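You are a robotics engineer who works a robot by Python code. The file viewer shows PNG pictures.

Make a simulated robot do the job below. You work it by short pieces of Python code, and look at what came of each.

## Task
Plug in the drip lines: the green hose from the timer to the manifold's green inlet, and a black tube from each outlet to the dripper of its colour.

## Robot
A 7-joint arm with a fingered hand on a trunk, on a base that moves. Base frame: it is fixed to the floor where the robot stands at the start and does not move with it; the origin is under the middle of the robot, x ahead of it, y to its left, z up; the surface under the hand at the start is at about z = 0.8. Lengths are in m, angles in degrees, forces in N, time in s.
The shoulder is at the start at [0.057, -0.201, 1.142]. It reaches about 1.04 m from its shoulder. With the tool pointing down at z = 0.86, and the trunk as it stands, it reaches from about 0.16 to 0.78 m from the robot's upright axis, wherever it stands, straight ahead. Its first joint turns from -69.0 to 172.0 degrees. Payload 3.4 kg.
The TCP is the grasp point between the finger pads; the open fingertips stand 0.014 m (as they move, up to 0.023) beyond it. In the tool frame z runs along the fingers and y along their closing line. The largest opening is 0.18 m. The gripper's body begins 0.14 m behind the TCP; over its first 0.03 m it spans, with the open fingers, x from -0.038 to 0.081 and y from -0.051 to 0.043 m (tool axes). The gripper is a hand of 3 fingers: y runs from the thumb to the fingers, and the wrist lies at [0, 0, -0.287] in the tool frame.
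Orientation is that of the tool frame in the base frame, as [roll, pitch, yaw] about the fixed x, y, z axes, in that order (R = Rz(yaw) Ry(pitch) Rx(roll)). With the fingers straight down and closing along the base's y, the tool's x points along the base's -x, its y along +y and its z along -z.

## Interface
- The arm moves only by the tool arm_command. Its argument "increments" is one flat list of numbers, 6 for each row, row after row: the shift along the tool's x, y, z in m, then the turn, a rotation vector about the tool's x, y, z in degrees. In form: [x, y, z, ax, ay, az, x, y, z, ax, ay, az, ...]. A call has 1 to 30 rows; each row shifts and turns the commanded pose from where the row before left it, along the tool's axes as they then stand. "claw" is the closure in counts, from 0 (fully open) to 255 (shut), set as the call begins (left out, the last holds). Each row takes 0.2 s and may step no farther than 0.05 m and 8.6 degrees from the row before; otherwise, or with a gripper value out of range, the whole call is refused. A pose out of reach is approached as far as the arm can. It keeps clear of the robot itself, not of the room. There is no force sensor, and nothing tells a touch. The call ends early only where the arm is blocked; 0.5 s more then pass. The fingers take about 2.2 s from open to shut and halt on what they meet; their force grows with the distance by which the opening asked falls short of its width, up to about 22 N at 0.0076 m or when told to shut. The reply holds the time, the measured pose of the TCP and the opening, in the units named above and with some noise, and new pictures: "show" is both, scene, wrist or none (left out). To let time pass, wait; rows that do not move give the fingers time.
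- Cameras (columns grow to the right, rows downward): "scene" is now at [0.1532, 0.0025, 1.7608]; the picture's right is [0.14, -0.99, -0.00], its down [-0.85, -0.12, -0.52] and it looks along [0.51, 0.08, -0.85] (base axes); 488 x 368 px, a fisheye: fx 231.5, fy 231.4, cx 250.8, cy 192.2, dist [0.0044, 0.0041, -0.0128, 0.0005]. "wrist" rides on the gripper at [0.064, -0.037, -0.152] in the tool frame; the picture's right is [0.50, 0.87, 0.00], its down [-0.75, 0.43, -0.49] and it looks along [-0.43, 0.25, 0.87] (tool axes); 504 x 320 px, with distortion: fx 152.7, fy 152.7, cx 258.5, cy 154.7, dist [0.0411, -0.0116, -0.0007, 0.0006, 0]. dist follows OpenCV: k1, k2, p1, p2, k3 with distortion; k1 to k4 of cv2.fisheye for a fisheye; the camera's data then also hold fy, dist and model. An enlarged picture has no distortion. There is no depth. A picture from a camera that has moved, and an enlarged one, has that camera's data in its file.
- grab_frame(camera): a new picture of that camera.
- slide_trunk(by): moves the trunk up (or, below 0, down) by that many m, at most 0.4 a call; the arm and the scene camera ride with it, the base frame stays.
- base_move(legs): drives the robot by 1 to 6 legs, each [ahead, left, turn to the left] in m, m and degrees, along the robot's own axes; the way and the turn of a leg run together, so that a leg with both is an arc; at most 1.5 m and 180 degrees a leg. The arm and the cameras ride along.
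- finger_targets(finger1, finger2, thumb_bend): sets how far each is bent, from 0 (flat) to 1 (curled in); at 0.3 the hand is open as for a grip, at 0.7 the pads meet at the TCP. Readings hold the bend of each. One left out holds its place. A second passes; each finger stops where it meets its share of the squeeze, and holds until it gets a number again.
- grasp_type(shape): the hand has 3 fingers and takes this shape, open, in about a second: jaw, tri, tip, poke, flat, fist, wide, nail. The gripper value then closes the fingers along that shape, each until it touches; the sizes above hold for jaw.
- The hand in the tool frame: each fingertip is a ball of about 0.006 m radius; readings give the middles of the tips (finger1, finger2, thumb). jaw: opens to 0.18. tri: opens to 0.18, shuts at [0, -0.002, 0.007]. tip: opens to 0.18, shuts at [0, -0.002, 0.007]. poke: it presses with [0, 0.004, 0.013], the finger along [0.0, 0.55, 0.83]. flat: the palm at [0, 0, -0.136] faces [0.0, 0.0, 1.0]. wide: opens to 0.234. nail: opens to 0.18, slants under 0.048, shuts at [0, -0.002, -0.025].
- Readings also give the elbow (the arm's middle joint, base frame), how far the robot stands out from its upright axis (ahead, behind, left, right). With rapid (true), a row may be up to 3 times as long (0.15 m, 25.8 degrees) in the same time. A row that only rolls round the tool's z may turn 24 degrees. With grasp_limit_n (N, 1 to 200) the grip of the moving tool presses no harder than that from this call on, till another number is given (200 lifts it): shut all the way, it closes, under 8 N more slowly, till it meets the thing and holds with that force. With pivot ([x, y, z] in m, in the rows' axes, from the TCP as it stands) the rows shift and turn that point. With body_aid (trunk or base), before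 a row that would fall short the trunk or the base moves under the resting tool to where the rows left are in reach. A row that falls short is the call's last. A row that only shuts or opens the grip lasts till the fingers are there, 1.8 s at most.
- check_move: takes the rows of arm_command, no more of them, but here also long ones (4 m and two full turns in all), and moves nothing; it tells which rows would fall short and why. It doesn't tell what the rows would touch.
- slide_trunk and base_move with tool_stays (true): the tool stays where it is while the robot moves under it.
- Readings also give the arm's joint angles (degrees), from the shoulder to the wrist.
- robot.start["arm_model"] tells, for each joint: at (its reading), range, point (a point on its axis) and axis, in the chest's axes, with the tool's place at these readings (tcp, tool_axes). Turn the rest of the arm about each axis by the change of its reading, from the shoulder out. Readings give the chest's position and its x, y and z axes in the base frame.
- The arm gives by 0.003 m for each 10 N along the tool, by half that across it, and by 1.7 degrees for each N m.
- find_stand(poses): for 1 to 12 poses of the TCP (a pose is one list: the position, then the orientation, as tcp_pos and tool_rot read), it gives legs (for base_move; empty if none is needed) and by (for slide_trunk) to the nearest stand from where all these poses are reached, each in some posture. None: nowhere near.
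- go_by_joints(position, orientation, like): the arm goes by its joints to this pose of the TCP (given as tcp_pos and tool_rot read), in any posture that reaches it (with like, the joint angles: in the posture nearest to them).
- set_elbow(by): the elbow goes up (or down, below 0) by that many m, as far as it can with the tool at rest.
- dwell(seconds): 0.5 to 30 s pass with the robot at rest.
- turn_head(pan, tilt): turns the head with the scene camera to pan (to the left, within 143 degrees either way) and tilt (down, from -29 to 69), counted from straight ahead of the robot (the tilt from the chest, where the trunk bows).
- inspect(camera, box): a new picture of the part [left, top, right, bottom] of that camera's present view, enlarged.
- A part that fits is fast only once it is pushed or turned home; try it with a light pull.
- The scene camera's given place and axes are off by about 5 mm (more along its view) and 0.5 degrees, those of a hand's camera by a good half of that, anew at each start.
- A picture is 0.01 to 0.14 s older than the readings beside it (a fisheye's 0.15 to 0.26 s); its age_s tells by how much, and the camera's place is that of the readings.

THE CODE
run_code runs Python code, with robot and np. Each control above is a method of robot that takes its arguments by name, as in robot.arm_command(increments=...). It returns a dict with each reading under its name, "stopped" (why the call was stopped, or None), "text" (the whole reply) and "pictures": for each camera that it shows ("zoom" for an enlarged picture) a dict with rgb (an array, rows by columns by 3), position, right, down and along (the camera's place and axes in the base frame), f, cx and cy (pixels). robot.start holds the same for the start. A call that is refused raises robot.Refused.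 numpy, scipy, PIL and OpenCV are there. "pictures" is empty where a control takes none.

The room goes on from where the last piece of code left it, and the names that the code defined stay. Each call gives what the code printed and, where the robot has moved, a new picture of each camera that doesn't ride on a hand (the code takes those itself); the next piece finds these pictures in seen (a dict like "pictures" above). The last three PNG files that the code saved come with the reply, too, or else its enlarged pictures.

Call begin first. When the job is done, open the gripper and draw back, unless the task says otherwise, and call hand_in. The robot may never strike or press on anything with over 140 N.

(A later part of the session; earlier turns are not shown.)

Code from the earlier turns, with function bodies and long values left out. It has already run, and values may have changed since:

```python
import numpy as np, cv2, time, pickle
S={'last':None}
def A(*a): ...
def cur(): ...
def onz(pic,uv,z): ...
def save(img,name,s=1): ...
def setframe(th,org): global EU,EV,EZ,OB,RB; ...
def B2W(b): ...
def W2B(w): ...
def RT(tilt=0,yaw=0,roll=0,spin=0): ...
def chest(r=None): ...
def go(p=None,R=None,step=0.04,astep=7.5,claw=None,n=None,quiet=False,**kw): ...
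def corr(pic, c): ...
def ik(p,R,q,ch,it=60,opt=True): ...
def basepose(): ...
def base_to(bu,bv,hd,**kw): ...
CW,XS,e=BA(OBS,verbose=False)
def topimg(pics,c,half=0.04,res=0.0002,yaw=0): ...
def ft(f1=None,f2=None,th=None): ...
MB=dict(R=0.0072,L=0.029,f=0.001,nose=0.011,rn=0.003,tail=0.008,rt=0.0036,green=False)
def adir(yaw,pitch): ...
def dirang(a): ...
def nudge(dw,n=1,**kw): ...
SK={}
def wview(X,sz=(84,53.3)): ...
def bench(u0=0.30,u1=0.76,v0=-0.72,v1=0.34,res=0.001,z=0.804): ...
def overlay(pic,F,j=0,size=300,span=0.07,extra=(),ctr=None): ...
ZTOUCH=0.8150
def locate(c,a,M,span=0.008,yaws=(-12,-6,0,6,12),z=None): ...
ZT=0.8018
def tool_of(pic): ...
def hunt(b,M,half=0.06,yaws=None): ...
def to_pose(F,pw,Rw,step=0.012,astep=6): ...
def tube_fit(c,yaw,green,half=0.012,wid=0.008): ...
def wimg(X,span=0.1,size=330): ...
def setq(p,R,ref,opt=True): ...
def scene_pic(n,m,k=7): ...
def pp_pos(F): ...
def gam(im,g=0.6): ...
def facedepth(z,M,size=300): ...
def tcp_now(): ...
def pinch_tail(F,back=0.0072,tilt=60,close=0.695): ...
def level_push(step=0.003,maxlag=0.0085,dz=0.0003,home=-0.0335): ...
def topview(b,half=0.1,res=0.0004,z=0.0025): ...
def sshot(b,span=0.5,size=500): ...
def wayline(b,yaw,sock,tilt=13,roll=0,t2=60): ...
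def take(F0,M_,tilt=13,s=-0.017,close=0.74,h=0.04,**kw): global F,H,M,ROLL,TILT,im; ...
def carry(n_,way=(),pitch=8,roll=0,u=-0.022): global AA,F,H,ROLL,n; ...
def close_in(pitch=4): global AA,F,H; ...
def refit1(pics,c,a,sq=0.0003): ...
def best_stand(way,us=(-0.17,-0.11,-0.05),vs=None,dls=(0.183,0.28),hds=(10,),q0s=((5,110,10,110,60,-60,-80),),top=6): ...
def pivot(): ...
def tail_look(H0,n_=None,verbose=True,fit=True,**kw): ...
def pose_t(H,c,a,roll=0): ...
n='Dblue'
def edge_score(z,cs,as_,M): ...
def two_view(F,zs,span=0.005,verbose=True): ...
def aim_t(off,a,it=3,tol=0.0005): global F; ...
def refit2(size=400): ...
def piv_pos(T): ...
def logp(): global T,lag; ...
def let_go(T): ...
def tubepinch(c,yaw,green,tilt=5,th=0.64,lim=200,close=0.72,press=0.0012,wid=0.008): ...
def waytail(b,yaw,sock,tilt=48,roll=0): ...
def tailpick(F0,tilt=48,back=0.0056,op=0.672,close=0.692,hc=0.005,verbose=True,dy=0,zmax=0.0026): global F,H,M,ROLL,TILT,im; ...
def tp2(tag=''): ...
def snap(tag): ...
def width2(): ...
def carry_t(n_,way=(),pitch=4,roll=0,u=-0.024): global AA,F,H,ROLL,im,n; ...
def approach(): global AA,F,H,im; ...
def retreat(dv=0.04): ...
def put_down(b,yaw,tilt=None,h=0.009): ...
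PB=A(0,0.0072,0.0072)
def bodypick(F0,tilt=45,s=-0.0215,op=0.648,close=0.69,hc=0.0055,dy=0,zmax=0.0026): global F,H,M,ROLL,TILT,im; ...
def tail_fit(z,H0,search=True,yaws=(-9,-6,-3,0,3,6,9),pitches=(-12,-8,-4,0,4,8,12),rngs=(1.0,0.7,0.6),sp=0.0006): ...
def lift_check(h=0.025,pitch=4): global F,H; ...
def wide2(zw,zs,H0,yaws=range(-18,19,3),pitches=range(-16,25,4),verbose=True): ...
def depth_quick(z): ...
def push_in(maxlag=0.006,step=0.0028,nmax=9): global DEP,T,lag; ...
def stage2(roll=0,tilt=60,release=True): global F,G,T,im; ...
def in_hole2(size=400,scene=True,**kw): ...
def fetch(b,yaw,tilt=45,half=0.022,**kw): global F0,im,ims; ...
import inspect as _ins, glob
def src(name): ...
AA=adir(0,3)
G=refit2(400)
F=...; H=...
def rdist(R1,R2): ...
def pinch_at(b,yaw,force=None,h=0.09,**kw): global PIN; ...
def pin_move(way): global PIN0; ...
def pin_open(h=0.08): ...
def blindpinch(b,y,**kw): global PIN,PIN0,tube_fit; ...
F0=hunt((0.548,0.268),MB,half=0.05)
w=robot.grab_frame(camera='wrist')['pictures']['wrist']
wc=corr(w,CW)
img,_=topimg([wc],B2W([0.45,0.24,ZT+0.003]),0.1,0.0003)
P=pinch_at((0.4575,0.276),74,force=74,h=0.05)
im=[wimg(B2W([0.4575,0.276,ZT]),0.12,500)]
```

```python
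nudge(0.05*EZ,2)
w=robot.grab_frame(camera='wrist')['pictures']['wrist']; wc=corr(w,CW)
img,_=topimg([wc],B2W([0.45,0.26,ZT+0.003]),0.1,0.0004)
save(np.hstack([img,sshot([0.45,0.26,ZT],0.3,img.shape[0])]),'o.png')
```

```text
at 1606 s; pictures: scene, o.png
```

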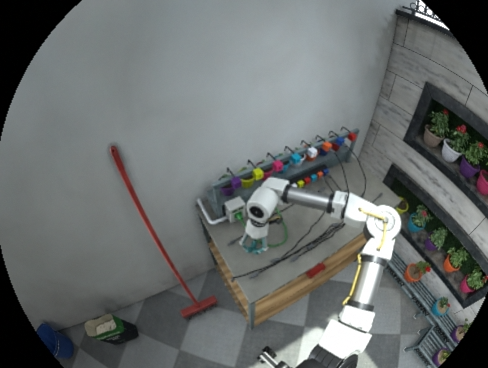

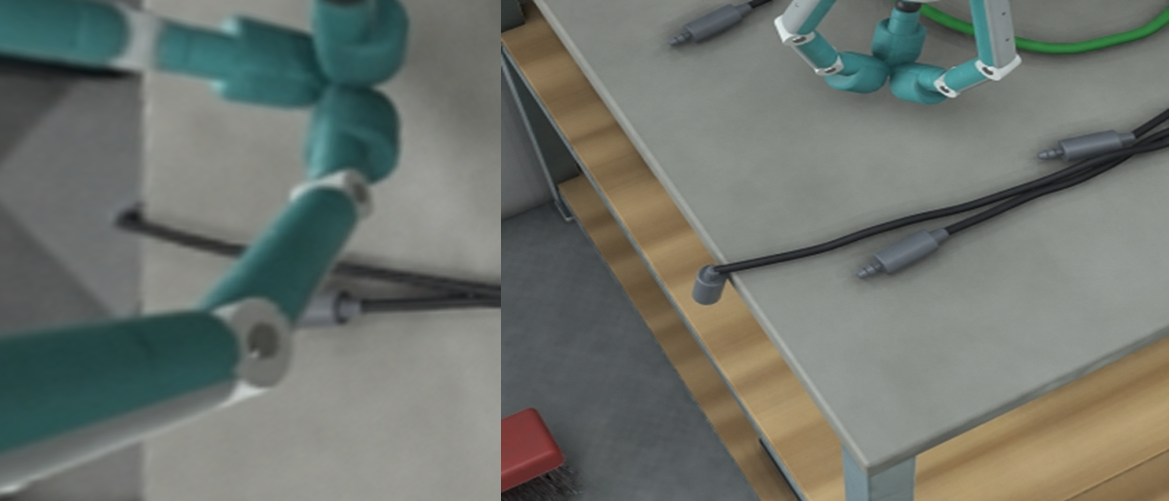

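```python
P=pinch_at((0.459,0.289),74,force=70,h=0.04,press=0.0018); PIN0=cur()
im=[wimg(B2W([0.459,0.289,ZT]),0.1,500)]
if P is not None:
    nudge(0.008*EZ); T=np.array(S['last']['fingertips']); wd=(T[0,1]+T[1,1])/2-T[2,1]; print('w',wd); im.append(wimg(B2W([0.459,0.289,ZT]),0.1,500))
    if wd>0.0115:
        pin_move([(0.459,0.288,0.045,0),(0.48,0.24,0.05,-8),(0.52,0.215,0.045,-22),(0.52,0.20,0.02,-22),(0.505,0.17,0.005,-22)])
        im.append(wimg(B2W([0.53,0.21,ZT]),0.15,500))
save(np.hstack(im),'o.png')
```

```text
above True 70 [-31.6, 126.1, 38.4, 107.3, -67.3, 68.2, 67.9]
tube [0.4548 0.2899 0.8043] 78 sc 0.62
z 2.0 0.1 [[0.0062, 0.0029, 0.0066], [-0.007, 0.0033, 0.0065], [-0.0002, -0.0209, 0.0073]]
[[0.005, 0.0041, 0.0067], [-0.0053, 0.0047, 0.0071], [0.0005, -0.0073, 0.0063]] width 11.7
w 0.0075
at 1614 s; pictures: scene, o.png
```

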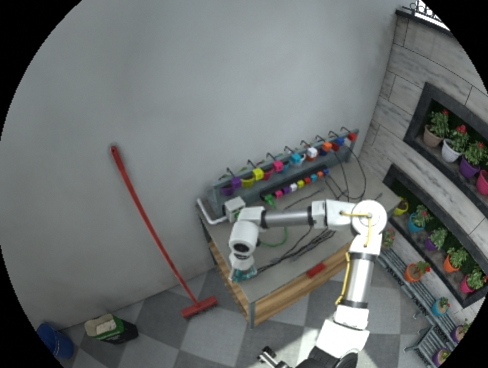

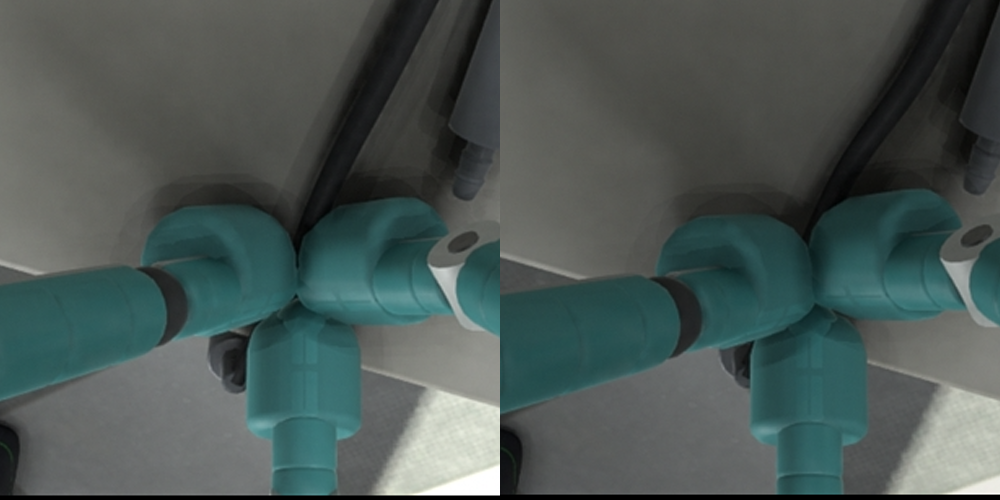

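```python
ft(0.70,0.70,0.64); c,yw=PIN; 
c,yw,sc,z=tube_fit(c,yw,False); print(W2B(c),yw,sc)
R=cur()[1]; pt,Rt=tool_of(z); d=c-Rt@A(0,0.0035-0.006-0.0025-0.002,0.0072)-pt; d[2]=0; print(d); nudge(d-0.005*EZ)
z0=cur()[0][2]; cum=0
for i in range(5):
    nudge(-0.0015*EZ); cum+=0.0015; zz=cur()[0][2]; print('cmd %.1f moved %.1f  z-ZTOUCH %.1f'%(cum*1000,(z0-zz)*1000,(zz-ZTOUCH)*1000),S['last']['fingertips'],'cam z %.1f'%((tool_of(wview(c))[0][2]-ZTOUCH)*1000))
    if cum-(z0-zz)>0.0016: break
save(wimg(c,0.08,500),'o.png')
```

```text
[0.4499 0.2902 0.8043] 86 0.5396876455287427
[-0.0042 -0.0004  0.    ]
cmd 1.5 moved 0.0  z-ZTOUCH 0.7 [[0.0062, 0.0033, 0.007], [-0.0069, 0.004, 0.0071], [0.0004, -0.0195, 0.0072]] cam z 0.1
cmd 3.0 moved 0.5  z-ZTOUCH 0.2 [[0.0048, 0.0026, 0.0072], [-0.0069, 0.004, 0.0071], [0.0004, -0.0195, 0.0072]] cam z -1.8
at 1621 s; pictures: scene, o.png
```

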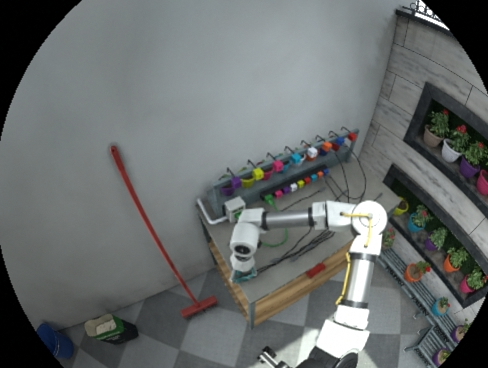

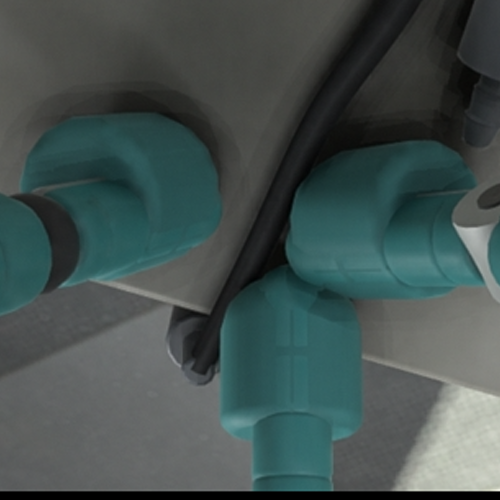

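```python
ft(None,None,0.72); tp2(); PIN=(c,yw); PIN0=cur(); im=[wimg(c,0.08,500)]
nudge(0.009*EZ); T=np.array(S['last']['fingertips']); wd=(T[0,1]+T[1,1])/2-T[2,1]; print('w',wd); im.append(wimg(c,0.08,500))
if wd>0.0115:
    pin_move([(0.45,0.29,0.045,0),(0.48,0.24,0.05,-8),(0.52,0.215,0.045,-22),(0.52,0.20,0.02,-22),(0.505,0.17,0.005,-22)])
    im.append(wimg(B2W([0.53,0.21,ZT]),0.15,500))
save(np.hstack(im),'o.png')
```

```text
[ 8.   4.4  6.4 -6.9  4.   7.1  0.5 -9.1  7.2] [0.69, 0.7, 0.69]
w 0.00845
at 1623 s; pictures: scene, o.png
```

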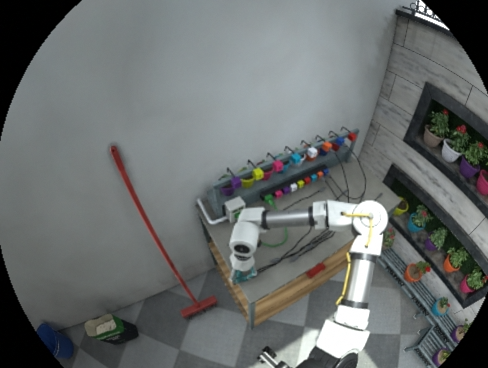

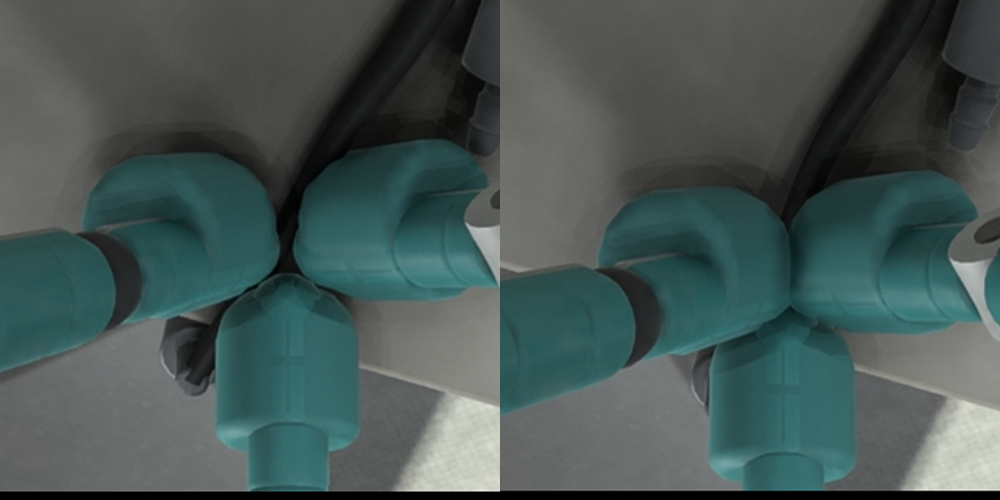

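```python
ft(0.70,0.70,0.64)
c,yw,sc,z=tube_fit(c,yw,False); print(W2B(c),yw,sc)
pt,Rt=tool_of(z); d=c-Rt@A(0,0.0035-0.006-0.0025-0.002,0.0072)-pt; d[2]=0; print(d); nudge(d)
nudge((ZTOUCH-0.002-cur()[0][2])*EZ,2); print((cur()[0][2]-ZTOUCH)*1000)
ft(None,None,0.69); tp2(); im=[wimg(c,0.08,400)]
for i in range(3):
    nudge(RB@A(0.012,-0.022,0),3); tp2('z %.1f'%((cur()[0][2]-ZTOUCH)*1000)); im.append(wimg(cur()[0],0.12,400))
save(np.hstack(im),'o.png')
```

```text
[0.4474 0.2904 0.8043] 86 0.4702864351704539
[-0.0046 -0.001   0.    ]
0.0
 [ 6.6  3.2  6.9 -6.2  2.9  7.1 -0.4 -8.6  7.4] [0.7, 0.7, 0.69]
z 1.8 [ 4.3  4.4  7.9 -7.9  4.9  7.9 -0.4 -8.6  7.4] [0.7, 0.69, 0.69]
z 0.7 [ 5.4  3.2  6.6 -9.8  4.9  7.5 -0.4 -8.6  7.4] [0.7, 0.68, 0.69]
z -0.1 [ 5.7  3.8  6.8 -9.4  5.3  8.3 -0.4 -8.6  7.4] [0.7, 0.68, 0.69]
at 1634 s; pictures: scene, o.png
```

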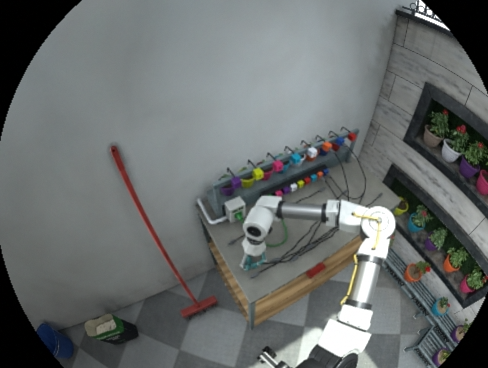

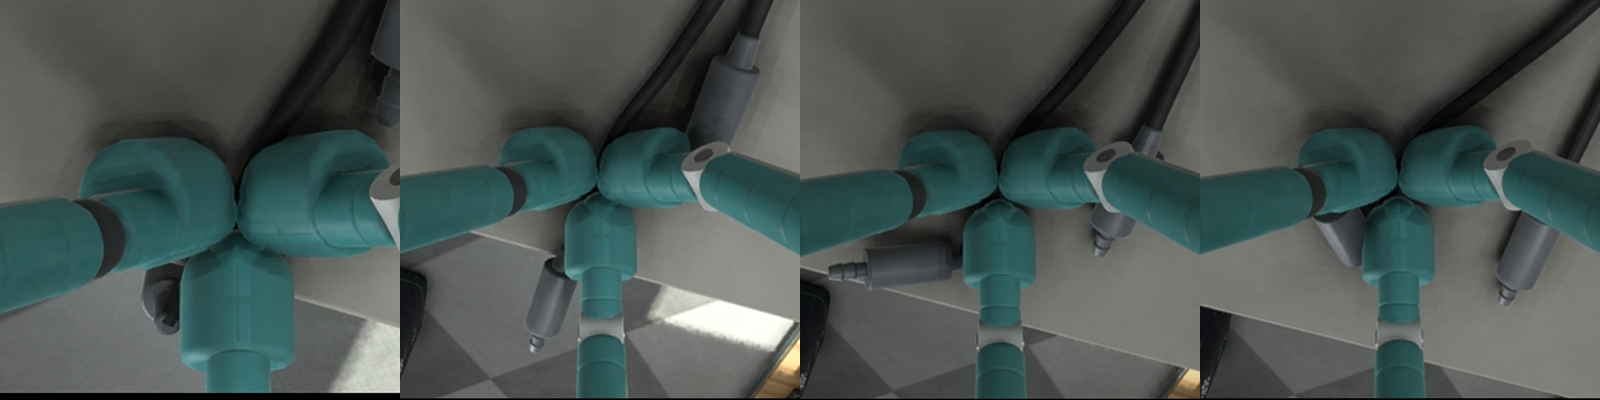

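```python
nudge(RB@A(0.006,-0.03,0),3); im=[wimg(cur()[0],0.12,500)]
nudge(0.002*EZ); pin_open(0.12)
r=go(B2W([0.45,-0.05,1.08]),cur()[1],step=0.04); print(r['ok'],S['last']['joint angles'])
img=bench(u0=0.36,u1=0.74,v0=-0.36,v1=0.32,res=0.00076); im.append(cv2.resize(img,(895,500))); save(np.hstack(im),'o.png')
```

```text
True [5.3, 111.2, 24.7, 67.7, -70.5, 112.1, 10.7]
at 1641 s; pictures: scene, o.png
```

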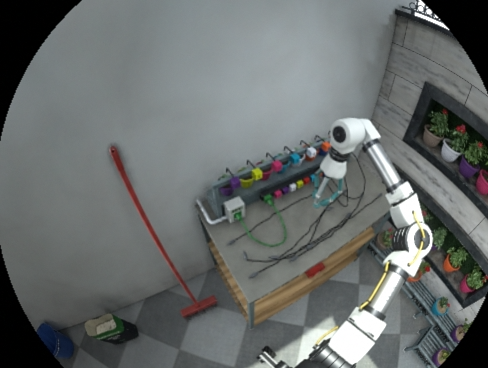

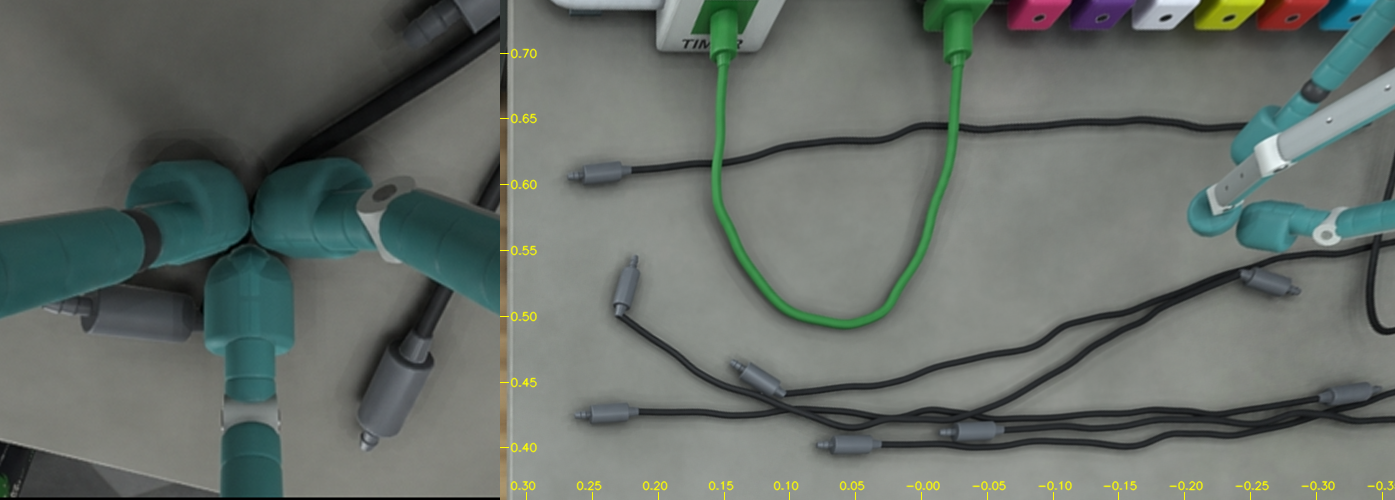

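```python
def fetch0(b,yaw,tilt=45,half=0.022,**kw):
    global F0,im
    R=RT(tilt,yaw,0,-90); X=B2W([b[0],b[1],ZT+0.06])-0.03*adir(yaw,0); r=go(X-R@PB,R,step=0.03)
    F0=hunt(b,MB,half=half,yaws=np.arange(-28,29,4)+round(yaw)); i0=cv2.resize(F0['img'],(300,300)); im=[i0]
    if not r['ok'] or F0['sc']<1.2: print('not found'); return False
    ok=bodypick(F0,tilt=tilt,**kw); im=[i0]+im; return ok
R=RT(45,-15,0,-90); p=B2W([0.48,0.23,0.95])
ok=setq(p,R,[-19,114,45,92,-87,63,27]); print(ok,S['last']['joint angles'])
if ok:
    ok=fetch0((0.524,0.223),-15,s=-0.0195); print(ok,S['last']['joint angles'])
    save(np.hstack([cv2.resize(i,(450,450)) for i in im]),'o.png')
```

```text
setq [ -11.  122.   39.  135. -108.   76.   95.] e 0.000 m 9 zmin 0.95 umax 0.51 0.45
t 1644.1 p [0.4392, 0.3002, 0.9502] rot [-135.1, 0.1, -96.2] w 0.014 q [-10.0, 122.6, 37.7, 135.0, -107.5, 76.2, 95.1] base [-0.1754, 0.4151, 18.9] trunk [-0.183, 0.359]
True [-10.0, 122.6, 37.7, 135.0, -107.5, 76.2, 95.1]
hunt [0.534 0.217 0.809] 1 0.2
not found
False [-22.6, 126.2, 35.8, 135.7, -120.3, 72.8, 106.5]
at 1645 s; pictures: scene, o.png
```

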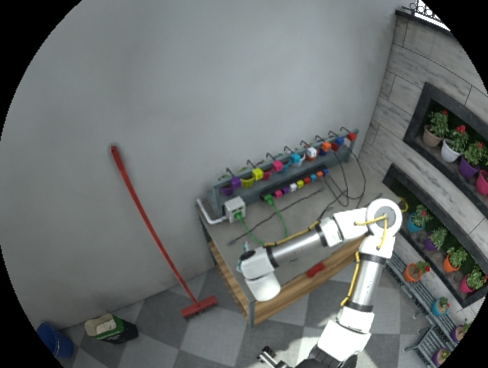

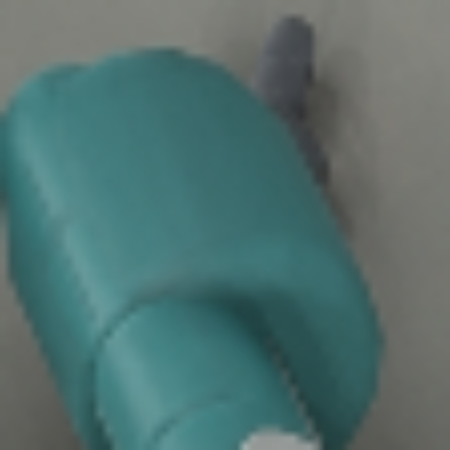

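```python
def fetch0(b,yaw,tilt=45,half=0.022,**kw):
    global F0,im
    R=RT(tilt,yaw,0,-90); X=B2W([b[0],b[1],ZT+0.045])-0.045*adir(yaw,0); r=go(X-R@PB,R,step=0.03); ft(0.618,0.618,0.56)
    F0=hunt(b,MB,half=half,yaws=np.arange(-28,29,4)+round(yaw)); i0=cv2.resize(F0['img'],(300,300)); im=[i0]
    if not r['ok'] or F0['sc']<1.2: print('not found'); return False
    ok=bodypick(F0,tilt=tilt,**kw); im=[i0]+im; return ok
nudge(0.06*EZ,2)
base_to(-0.18,0.42,10); print(basepose())
R=RT(45,-15,0,-90); p=B2W([0.48,0.23,0.93])
ok=setq(p,R,[-19,114,45,92,-87,63,27]); print(ok,S['last']['joint angles'])
if ok:
    ok=fetch0((0.524,0.223),-15,s=-0.0195); print(ok,S['last']['joint angles'])
    save(np.hstack([cv2.resize(i,(450,450)) for i in im]),'o.png')
```

```text
base [-0.1788  0.4225 10.43  ]
[-0.1789  0.4226 10.43  ]
setq [ -23.  126.   43.  124. -112.   72.   93.] e 0.000 m 20 zmin 0.93 umax 0.48 0.28
t 1650.5 p [0.438, 0.3004, 0.9297] rot [-135.1, 0.1, -96.2] w 0.014 q [-23.3, 126.3, 44.1, 124.4, -111.7, 73.3, 93.4] base [-0.2418, 0.39, 19.3] trunk [-0.183, 0.36]
True [-23.3, 126.3, 44.1, 124.4, -111.7, 73.3, 93.4]
hunt [0.531 0.218 0.809] -15 1.68
bodypick err mm: s 0.5 y -0.8 z 0.6 [74] plug z 6.3 [[0.0172, 0.0078, 0.0068], [-0.0173, 0.0083, 0.007]]
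a [ 11.4   6.6   8.4 -12.5   7.4   8.1  -0.3 -38.1   6.8] [0.67, 0.67, 0.56]
b z 817.8 [ 11.4   6.5   7.8 -10.9   6.8   7.1  -0.3 -38.1   6.8] [0.67, 0.67, 0.56]
True [-38.4, 130.8, 40.8, 120.5, -126.4, 67.4, 105.4]
at 1660 s; pictures: scene, o.png
```

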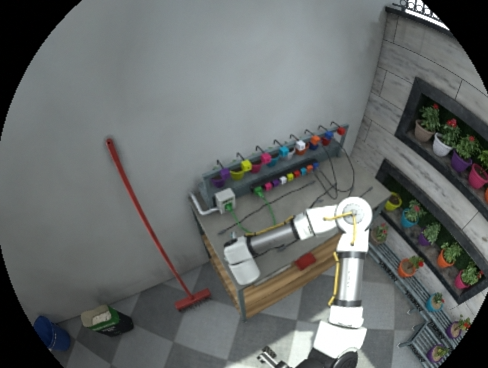

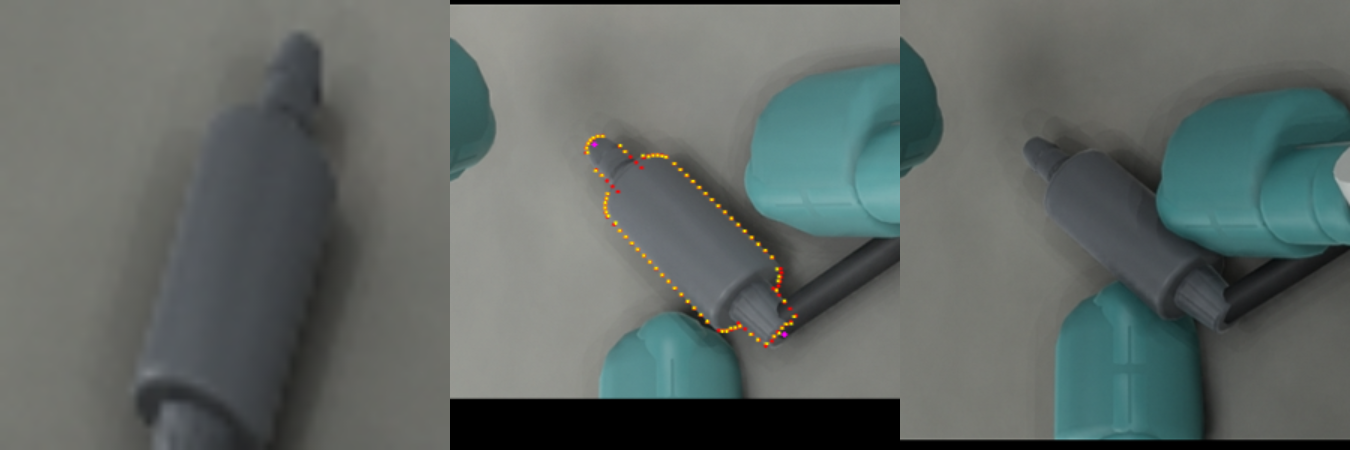

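```python
lib=r'''
def approach2(pitch=5,tol=0.0013):
    global F,H,im,AA,G
    AA=adir(0,pitch); aim_t([-0.0045,0,0],AA,it=1,tol=0.0008); im=[]
    for i in range(3):
        rig=F['tip'].copy(); G=refit2(300); im.append(G['img'])
        if G['n'][0]<20 or G['rms']>1.25: print('poor fit'); return False
        if G['n'][1]<8: print('scene poor'); G['tip']=(G['tip']+rig)/2
        F=G; H=G['H']; y,pt=dirang(F['a'])
        if abs(y)>7 or pt>15 or pt<-4: print('angle off'); return False
        if np.hypot(*F['tip'][1:])<(tol if i==0 else 0.002) and -0.007<F['tip'][0]<-0.001: return True
        d=A(-0.003,0,0)-F['tip']; nudge(RB@d*0.9); F['tip']=F['tip']+0.9*d
    return False
'''
open('lib35.py','w').write(lib); exec(lib)
ok=lift_check(pitch=6); print(ok); im0=im[-1]
if ok:
    ok=carry_t('Dpurple',way=[([0.55,0.20,0.92],-8,8,0),([0.61,0.16,1.02],0,8,0)],pitch=7,roll=0,u=-0.018); im1=list(im); tp2()
    if ok:
        ok=approach2(); print(ok); tp2()
        if ok:
            push_in()
        save(np.vstack([np.hstack([cv2.resize(i,(300*i.shape[1]//i.shape[0],300)) for i in (l+[np.zeros((300,1800,3),np.uint8)])])[:,:1800] for l in ([im0]+im1,im)]),'o.png')
    else: save(np.hstack(im),'o.png')
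else: save(im0,'o.png')
```

```text
1661.2  ang [-20.4 -13.7] inhand [-4.3 65.3] e [-4.  -1.1 -0.7] [4] rms 0.36 sc 0.37 piv [4.6 3.9 6.4]
width 12.9 [ 11.1  12.9   8.6  -1.8  -5.1   4.3  -0.3 -38.1   6.8] [0.66, 0.72, 0.56]
False
at 1661 s; pictures: scene, o.png
```

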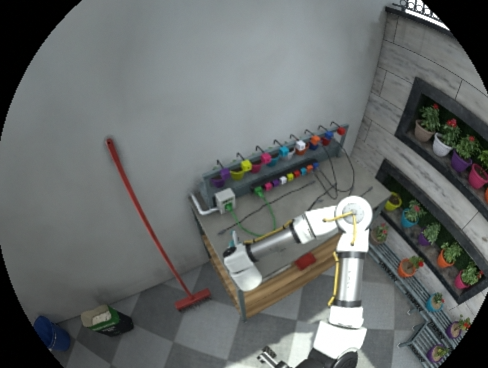

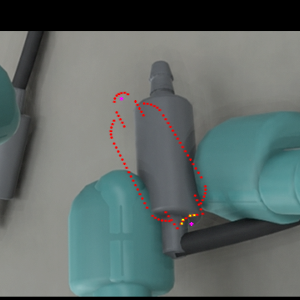

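```python
R=RT(45,-15,0,-90); p=cur()[0].copy(); p[2]=0.8205; r=go(p,R,step=0.008)
ft(0.65,0.66,None); ft(0.618,0.618,None); nudge(0.012*EZ,2); nudge(0.04*EZ-0.045*adir(-15,0),3)
w=robot.grab_frame(camera='wrist')['pictures']['wrist']; wc=corr(w,CW)
img,_=topimg([wc],B2W([0.50,0.2,ZT+0.005]),0.12,0.0004)
F0=hunt((0.524,0.223),MB,half=0.05)
save(np.hstack([img,cv2.resize(F0['img'],img.shape[:2])]),'o.png')
```

```text
hunt [0.506 0.228 0.809] 140 1.75
at 1668 s; pictures: scene, o.png
```

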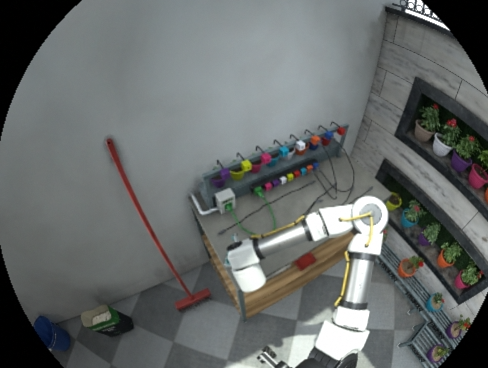

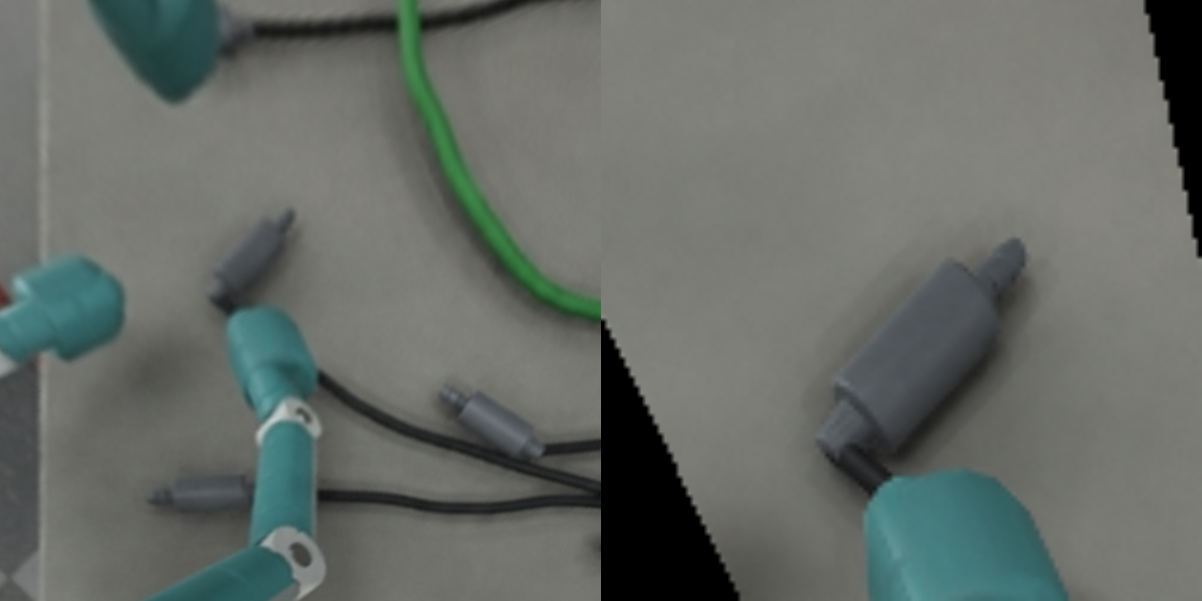

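```python
am=robot.start['arm_model']
lib=r'''
def ikq(p,R,q0=None,opt=False):
    return ik(p,R,np.array(S['last']['joint angles'] if q0 is None else q0,float),chest(),it=80,opt=opt)
def plugpinch(b,yaw,y,fo=0.68,th=0.595,close=0.665,s=-0.014,half=0.02,h=0.0,tilt=3,find=True):
    """three fingers on a lying plug; b centre, yaw of the plug; y is the hand's yaw (yaw or yaw+180), the thumb lies right of y"""
    global PIN,PIN0,im,F0
    dy=y-yaw; fy=0.0035+(0.70-fo)*0.10; yc=fy-0.0128-0.003; off=A(0,yc,0.0072)
    def pose(c,yw,hh):
        R=RT(tilt,yw+dy,0,0); p=c+s*adir(yw,0)-R@off; p[2]=ZTOUCH+0.0005+h+hh; return p,R
    c=B2W([b[0],b[1],ZT+MB['R']])+0.014*adir(yaw,0)
    p,R=pose(c,yaw,0.06); r=go(p-R@A(0,-0.012,0)*0,R,step=0.035); ft(fo-0.03,fo-0.03,th-0.03); ft(fo,fo,th); im=[]
    if not r['ok']: return None
    p,R=pose(c,yaw,0.022); r=go(p,R,step=0.02)
    F0=locate(c,adir(yaw,0),MB,span=0.008,yaws=(-16,-8,0,8,16)); im=[overlay(F0['pic'],F0,size=300,span=0.07)]; print('plug',W2B(F0['c']-0.014*F0['a']).round(4),round(dirang(F0['a'])[0]),'sc %.2f'%F0['sc'],F0['n'])
    if F0['n'][0]<20 or F0['sc']<0.8: return None
    c=F0['c'].copy(); yaw=dirang(F0['a'])[0]; p,R=pose(c,yaw,0.015); to_pose(dict(tcp=tool_of(F0['pic'])),p,R,step=0.012)
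    G=locate(c,adir(yaw,0),MB,span=0.003,yaws=(-3,0,3)); c=G['c'].copy() if G['n'][0]>=16 else c
    p,R=pose(c,yaw,0); d=p-tool_of(G['pic'])[0]; d[2]=0
    if np.linalg.norm(d)>0.0015: nudge(d)
    nudge((p[2]-cur()[0][2])*EZ,2); ez=cur()[0][2]-p[2]
    if ez>0.001: nudge(-min(ez,0.002)*EZ)
    print('z %.1f %.1f'%(ez*1000,(cur()[0][2]-p[2])*1000)); im.append(wimg(c+s*adir(yaw,0),0.08,300))
    ft(None,None,close); T=np.array(S['last']['fingertips']); w=(T[0,1]+T[1,1])/2-T[2,1]; tp2('width %.1f'%(w*1000)); im.append(wimg(c+s*adir(yaw,0),0.08,300))
    p0,R0=cur(); X=p0+R0@A(0,(T[0,1]+T[1,1])/4+T[2,1]/2,0.0072); X[2]=ZT+MB['R']; PIN=(X,yaw); PIN0=(p0,R0)
    return PIN if w>0.0195 else None
def plug_open(h=0.08,th=0.595):
    ft(None,None,th); R=cur()[1]; nudge(R@A(0,0.003,0)+0.001*EZ); nudge(0.018*EZ,2); nudge((h-0.019)*EZ,int(np.ceil(h/0.04)))
'''
open('lib36.py','w').write(lib); exec(lib)
for y in (-40,50): print(ikq(B2W([0.517,0.219,0.83]),RT(3,y,0,0),[-21,137,13,86,-47,63,90]))
r=go(B2W([0.5,0.22,0.93]),RT(20,-60,0,-90),step=0.04); print(r['ok'],S['last']['joint angles'])
```

```text
(array([-31.2702, 147.    ,  13.2101,  83.9552, -42.33  ,  57.1186, 150.8013]), np.float64(2.597477474753551e-06), array([[-0.1185,  0.2972,  1.0706],
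       [-0.094 ,  0.2264,  1.0706],
       [-0.0099,  0.189 ,  1.1401],
       [ 0.2084,  0.1155,  1.2836],
       [ 0.315 ,  0.1493,  1.2456],
       [ 0.4643,  0.3039,  1.1167],
       [ 0.4667,  0.3024,  1.0619]]))
(array([-34.3841, 138.9475,  22.4353,  82.4495, -48.778 ,  61.5112,  62.2506]), np.float64(7.062727888500594e-16), array([[-0.1185,  0.2972,  1.0706],
       [-0.0941,  0.2264,  1.0706],
       [-0.0089,  0.1756,  1.1297],
       [ 0.2113,  0.0742,  1.2515],
       [ 0.3188,  0.1118,  1.2204],
       [ 0.4693,  0.2833,  1.1167],
       [ 0.4707,  0.2858,  1.0619]]))
True [-35.1, 137.6, 48.6, 89.2, -79.2, 87.0, 105.2]
at 1670 s; pictures: scene
```

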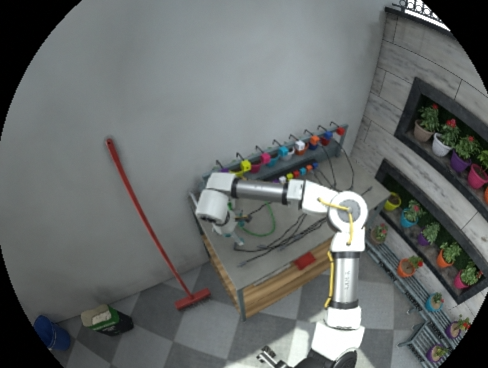

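```python
P=plugpinch((0.517,0.219),-40,-40,s=-0.012); print(P,S['last']['joint angles'])
save(np.hstack([cv2.resize(i,(450,450)) for i in im]),'o.png')
```

```text
plug [0.5165 0.223  0.8088] -43 sc 2.22 [79]
z -0.8 -0.8
width 22.8 [  9.    7.4   8.6 -10.8   4.9   8.2  -0.1 -16.6   8.4] [0.67, 0.67, 0.66]
(array([0.4792, 0.3049, 0.8086]), np.float64(-42.87523740957021)) [-46.5, 133.8, 45.8, 81.0, -68.9, 72.9, 167.2]
at 1679 s; pictures: scene, o.png
```

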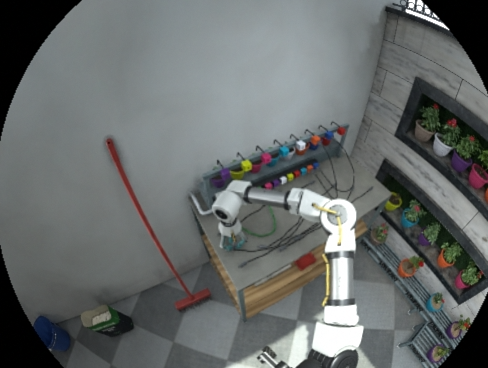

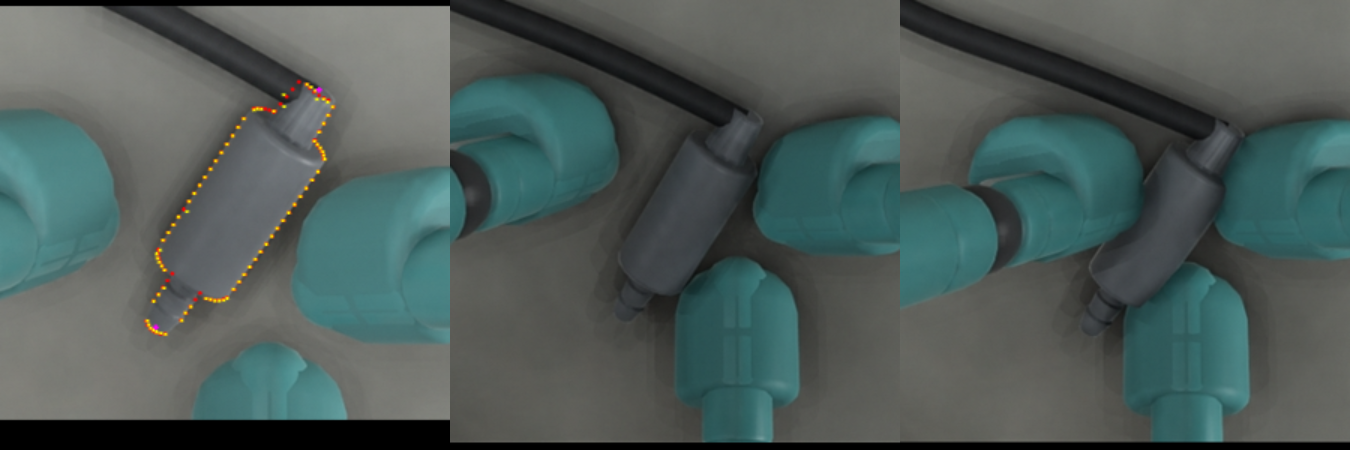

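```python
ok=pin_move([(0.517,0.222,0.015,0),(0.53,0.225,0.04,45),(0.555,0.24,0.04,100),(0.555,0.236,0.012,95),(0.552,0.232,0.001,90)])
im=[wimg(cur()[0],0.12,500)]; plug_open(0.06)
im.append(wimg(B2W([0.54,0.22,ZT]),0.2,500)); save(np.hstack(im),'o.png'); print(S['last']['joint angles'])
```

```text
True width 21.5
True width 21.5
True width 21.5
True width 21.5
True width 21.1
[-48.1, 134.1, 52.2, 72.7, -64.9, 78.9, 71.2]
at 1689 s; pictures: scene, o.png
```

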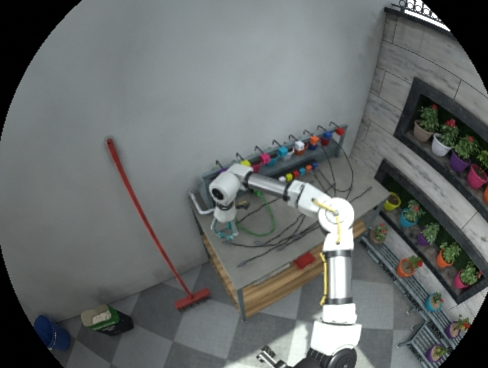

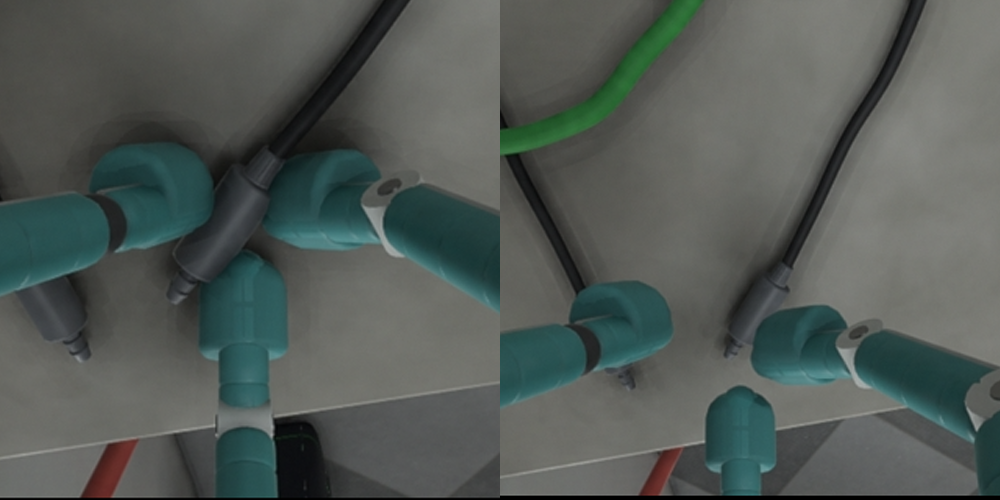

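```python
nudge(0.05*EZ,2)
R=RT(45,47,0,-90); p=B2W([0.51,0.19,0.92])
print(ikq(p,R,opt=True)[:2])
r=go(p,R,step=0.03); print(r['ok'],S['last']['joint angles'])
ok=fetch0((0.552,0.232),47,s=-0.0205); print(ok,S['last']['joint angles'])
if ok: ok=lift_check(h=0.02,pitch=5); print(ok)
save(np.hstack([cv2.resize(i,(450,450)) for i in im]),'o.png')
```

```text
(array([ -3.7864,  99.4654,  11.0951, 101.5884, -57.8419,  43.2054, -35.2918]), np.float64(4.192544472229041e-16))
True [-39.1, 94.1, 54.3, 101.4, -67.0, 50.9, -28.9]
hunt [0.551 0.267 0.809] 71 1.57
plug not found well 0.6547888368368149 [17]
False [-48.7, 109.9, 40.6, 86.6, -30.9, 47.0, -77.7]
at 1700 s; pictures: scene, o.png
```

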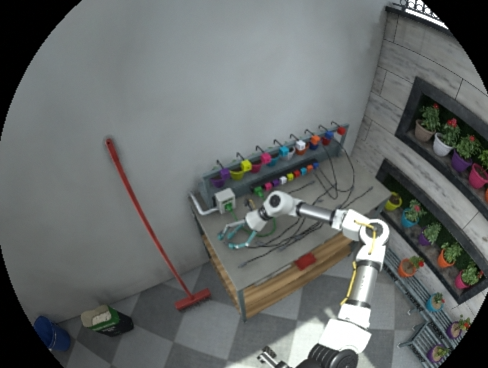

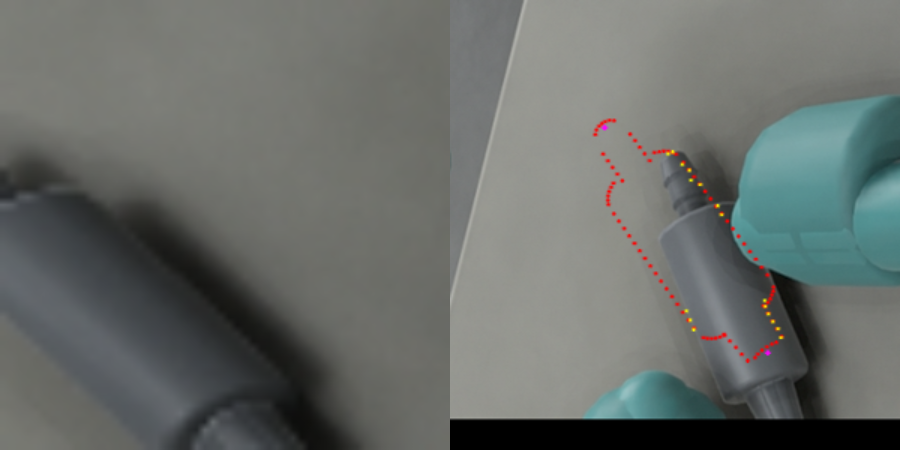

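```python
ok=fetch0((0.545,0.245),55,half=0.04,s=-0.0205); print(ok,S['last']['joint angles'])
if ok: ok=lift_check(h=0.02,pitch=5); print(ok)
save(np.hstack([cv2.resize(i,(450,450)) for i in im]),'o.png')
```

```text
hunt [0.549 0.251 0.809] 51 1.85
bodypick err mm: s 0.1 y 0.8 z 1.7 [66] plug z 5.6 [[0.017, 0.0089, 0.0074], [-0.0178, 0.0087, 0.007]]
   now s -1.0 y -0.1 z 1.5 [[0.0169, 0.0087, 0.0074], [-0.0167, 0.0099, 0.0073]]
a [ 14.    7.9   7.5 -12.7   7.6   7.8  -0.4 -38.3   7.8] [0.66, 0.66, 0.56]
b z 818.6 [ 13.7  10.    6.9  -9.5  10.3   7.7  -0.4 -38.3   7.8] [0.66, 0.67, 0.56]
True [-36.0, 106.6, 28.7, 100.8, -55.5, 26.2, -37.0]
1711.8  ang [37.4  3.3] inhand [-9.6 47.9] e [-7.5 -1.7 -0.7] [46] rms 0.79 sc 1.72 piv [ 0.3 14.   7.2]
width 21.8 [ 11.2  16.2   7.4 -10.6  11.7   6.9  -0.4 -38.3   7.8] [0.65, 0.66, 0.56]
True
at 1712 s; pictures: scene, o.png
```

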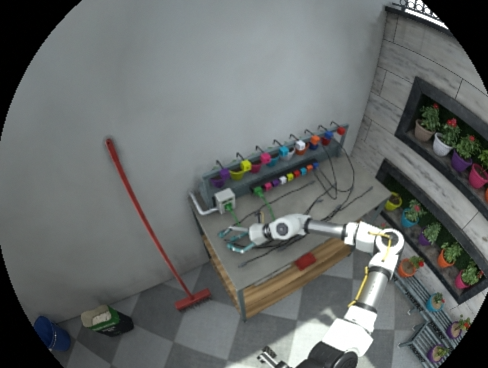

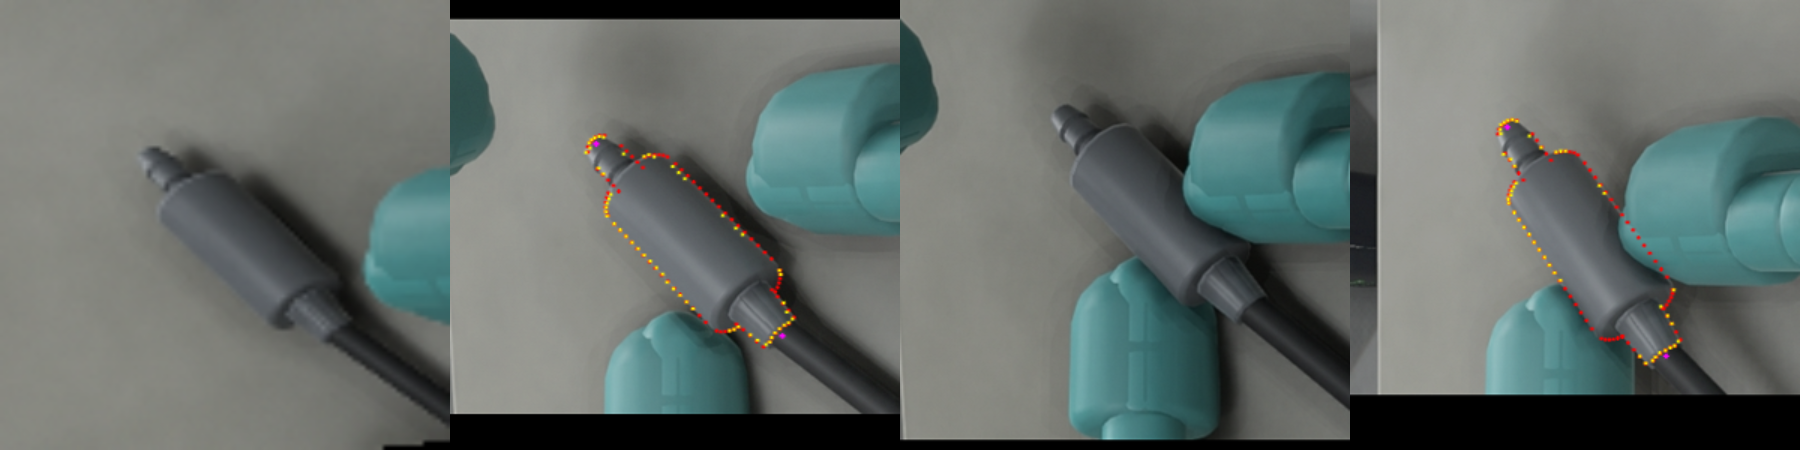

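```python
def sheet(*rows,W=1800,h=300):
    out=[]
    for l in rows:
        x=np.hstack([cv2.resize(i,(h*i.shape[1]//i.shape[0],h)) for i in l])
        for k in range(0,x.shape[1],W):
            y=x[:,k:k+W]; out.append(np.hstack([y,np.zeros((h,W-y.shape[1],3),y.dtype)]))
    save(np.vstack(out),'o.png')
ok=carry_t('Dpurple',way=[([0.56,0.21,0.92],20,8,0),([0.61,0.16,1.02],3,8,0)],pitch=7,roll=0,u=-0.018); im1=list(im); tp2()
if ok:
    ok=approach2(); print(ok); tp2()
    if ok: push_in()
    sheet(im1,im)
else: sheet(im1)
```

```text
True width 21.8 [-18.0, 116.8, 35.6, 92.9, -92.3, 40.1, 29.4]
1716.3 holes 3 True tip [-17.7   3.8   4.9] ang [ 4.2 19.8] inhand [-5.4 35. ] e [-4.  -0.2 -0.4] [25] rms 1.10 sc 0.76 piv [ 0.3 14.   7.2]
wide 1.48 [19] [3.3 3.2] [-16.5   1.6  -4.4]
two views: t [ 1. -2.] sc 1.69 [19, 9] rms 0.58 tip [-17.2   0.3  -1.9] [0.8 8.3] e [-5.3 -1.8 -0.1] sd [0.13 0.07 0.13 0.33 0.54]
 [ 11.2  16.2   7.4 -10.6  11.7   6.9  -0.4 -38.3   7.8] [0.65, 0.66, 0.56]
  aim [-5.4 -0.2 -0.1] [-0.1  4.9] 3 True
two views: t [ 2.  -0.5] sc 1.97 [35, 19] rms 0.71 tip [-7.  -0.1  3.2] [-0.3 12.1] e [-6.4 -1.5 -0.9] sd [0.09 0.06 0.13 0.26 0.5 ]
two views: t [-1.5 -1. ] sc 1.92 [49, 14] rms 0.71 tip [-9.1 -2.  10.8] [-4.8 33.4] e [-7.6 -1.  -1. ] sd [0.09 0.07 0.14 0.44 0.72]
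angle off
False
 [ 11.9  17.5   7.4 -10.6  11.7   6.9  -0.4 -38.3   7.8] [0.64, 0.66, 0.56]
at 1723 s; pictures: scene, o.png
```

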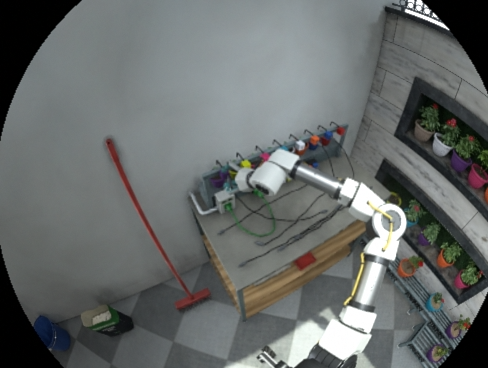

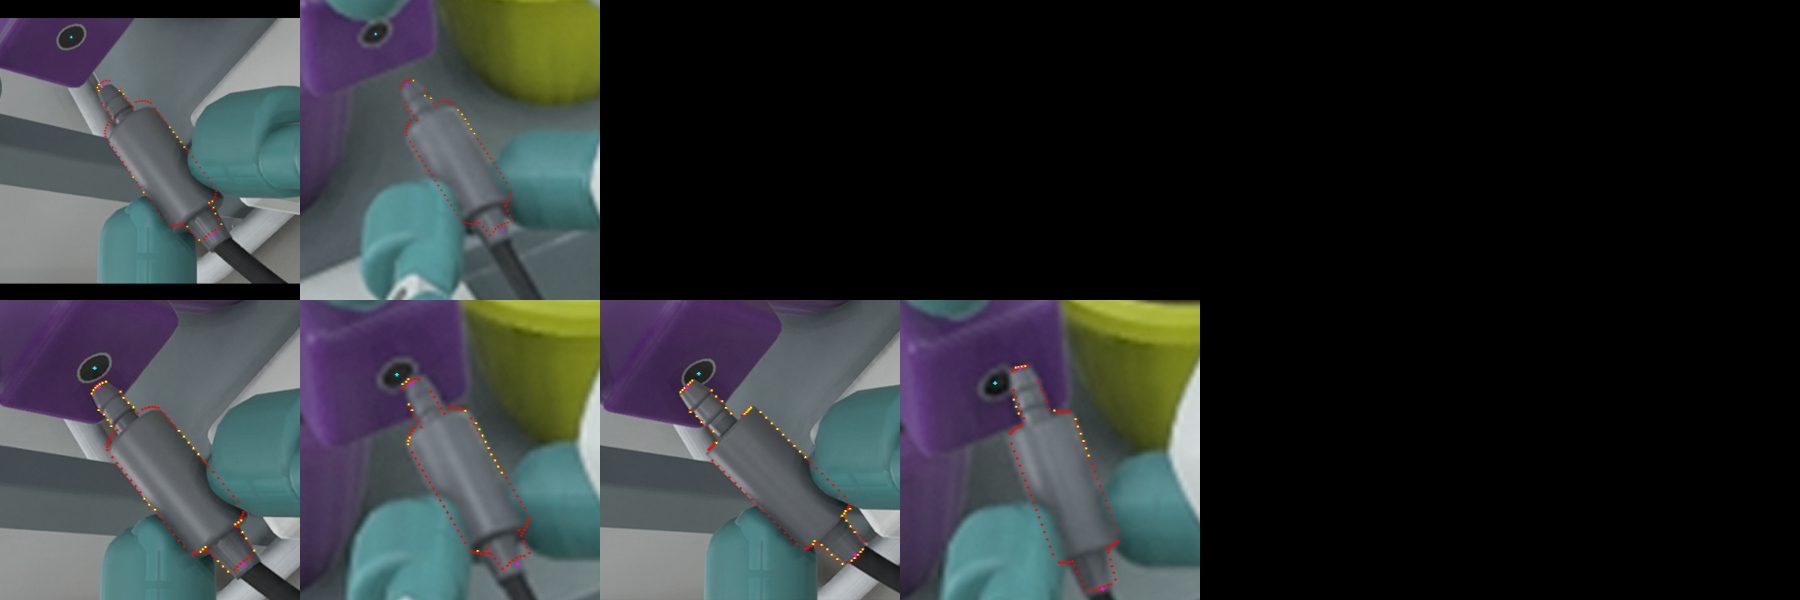

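```python
F1=tail_look(H,n,fit=False); zs=scene_pic(n,F1['c']-0.01*F1['a']); G=wide2(F1['pics'][0],zs,H,yaws=range(-12,13,3),pitches=range(-8,33,4)); tp2()
sheet([overlay(G['pics'][j],G,j,size=500,span=0.07,extra=[SK[n]]) for j in (0,1)]+[sshot([0.55,0.05,0.9],0.6,500)],h=500,W=1500)
```

```text
1722.1 holes 3 True tip [-9.1 -2.  10.6] ang [-4.7 33.4] inhand [0 0] e [0. 0. 0.] [0] rms 0.00 sc 0.00 piv [ 0.7 14.6  7.2]
wide 1.62 [51] [-6.3 40.3] [-11.5  -2.7  14. ]
two views: t [1.5 0. ] sc 2.24 [50, 35] rms 0.67 tip [-11.5  -2.6  13.6] [-7.7 41.7] e [-7.8 -0.5 -1.9] sd [0.1  0.06 0.11 0.26 0.42]
 [ 11.9  17.5   7.4 -10.6  11.7   6.9  -0.4 -38.3   7.8] [0.64, 0.66, 0.56]
at 1726 s; pictures: o.png
```

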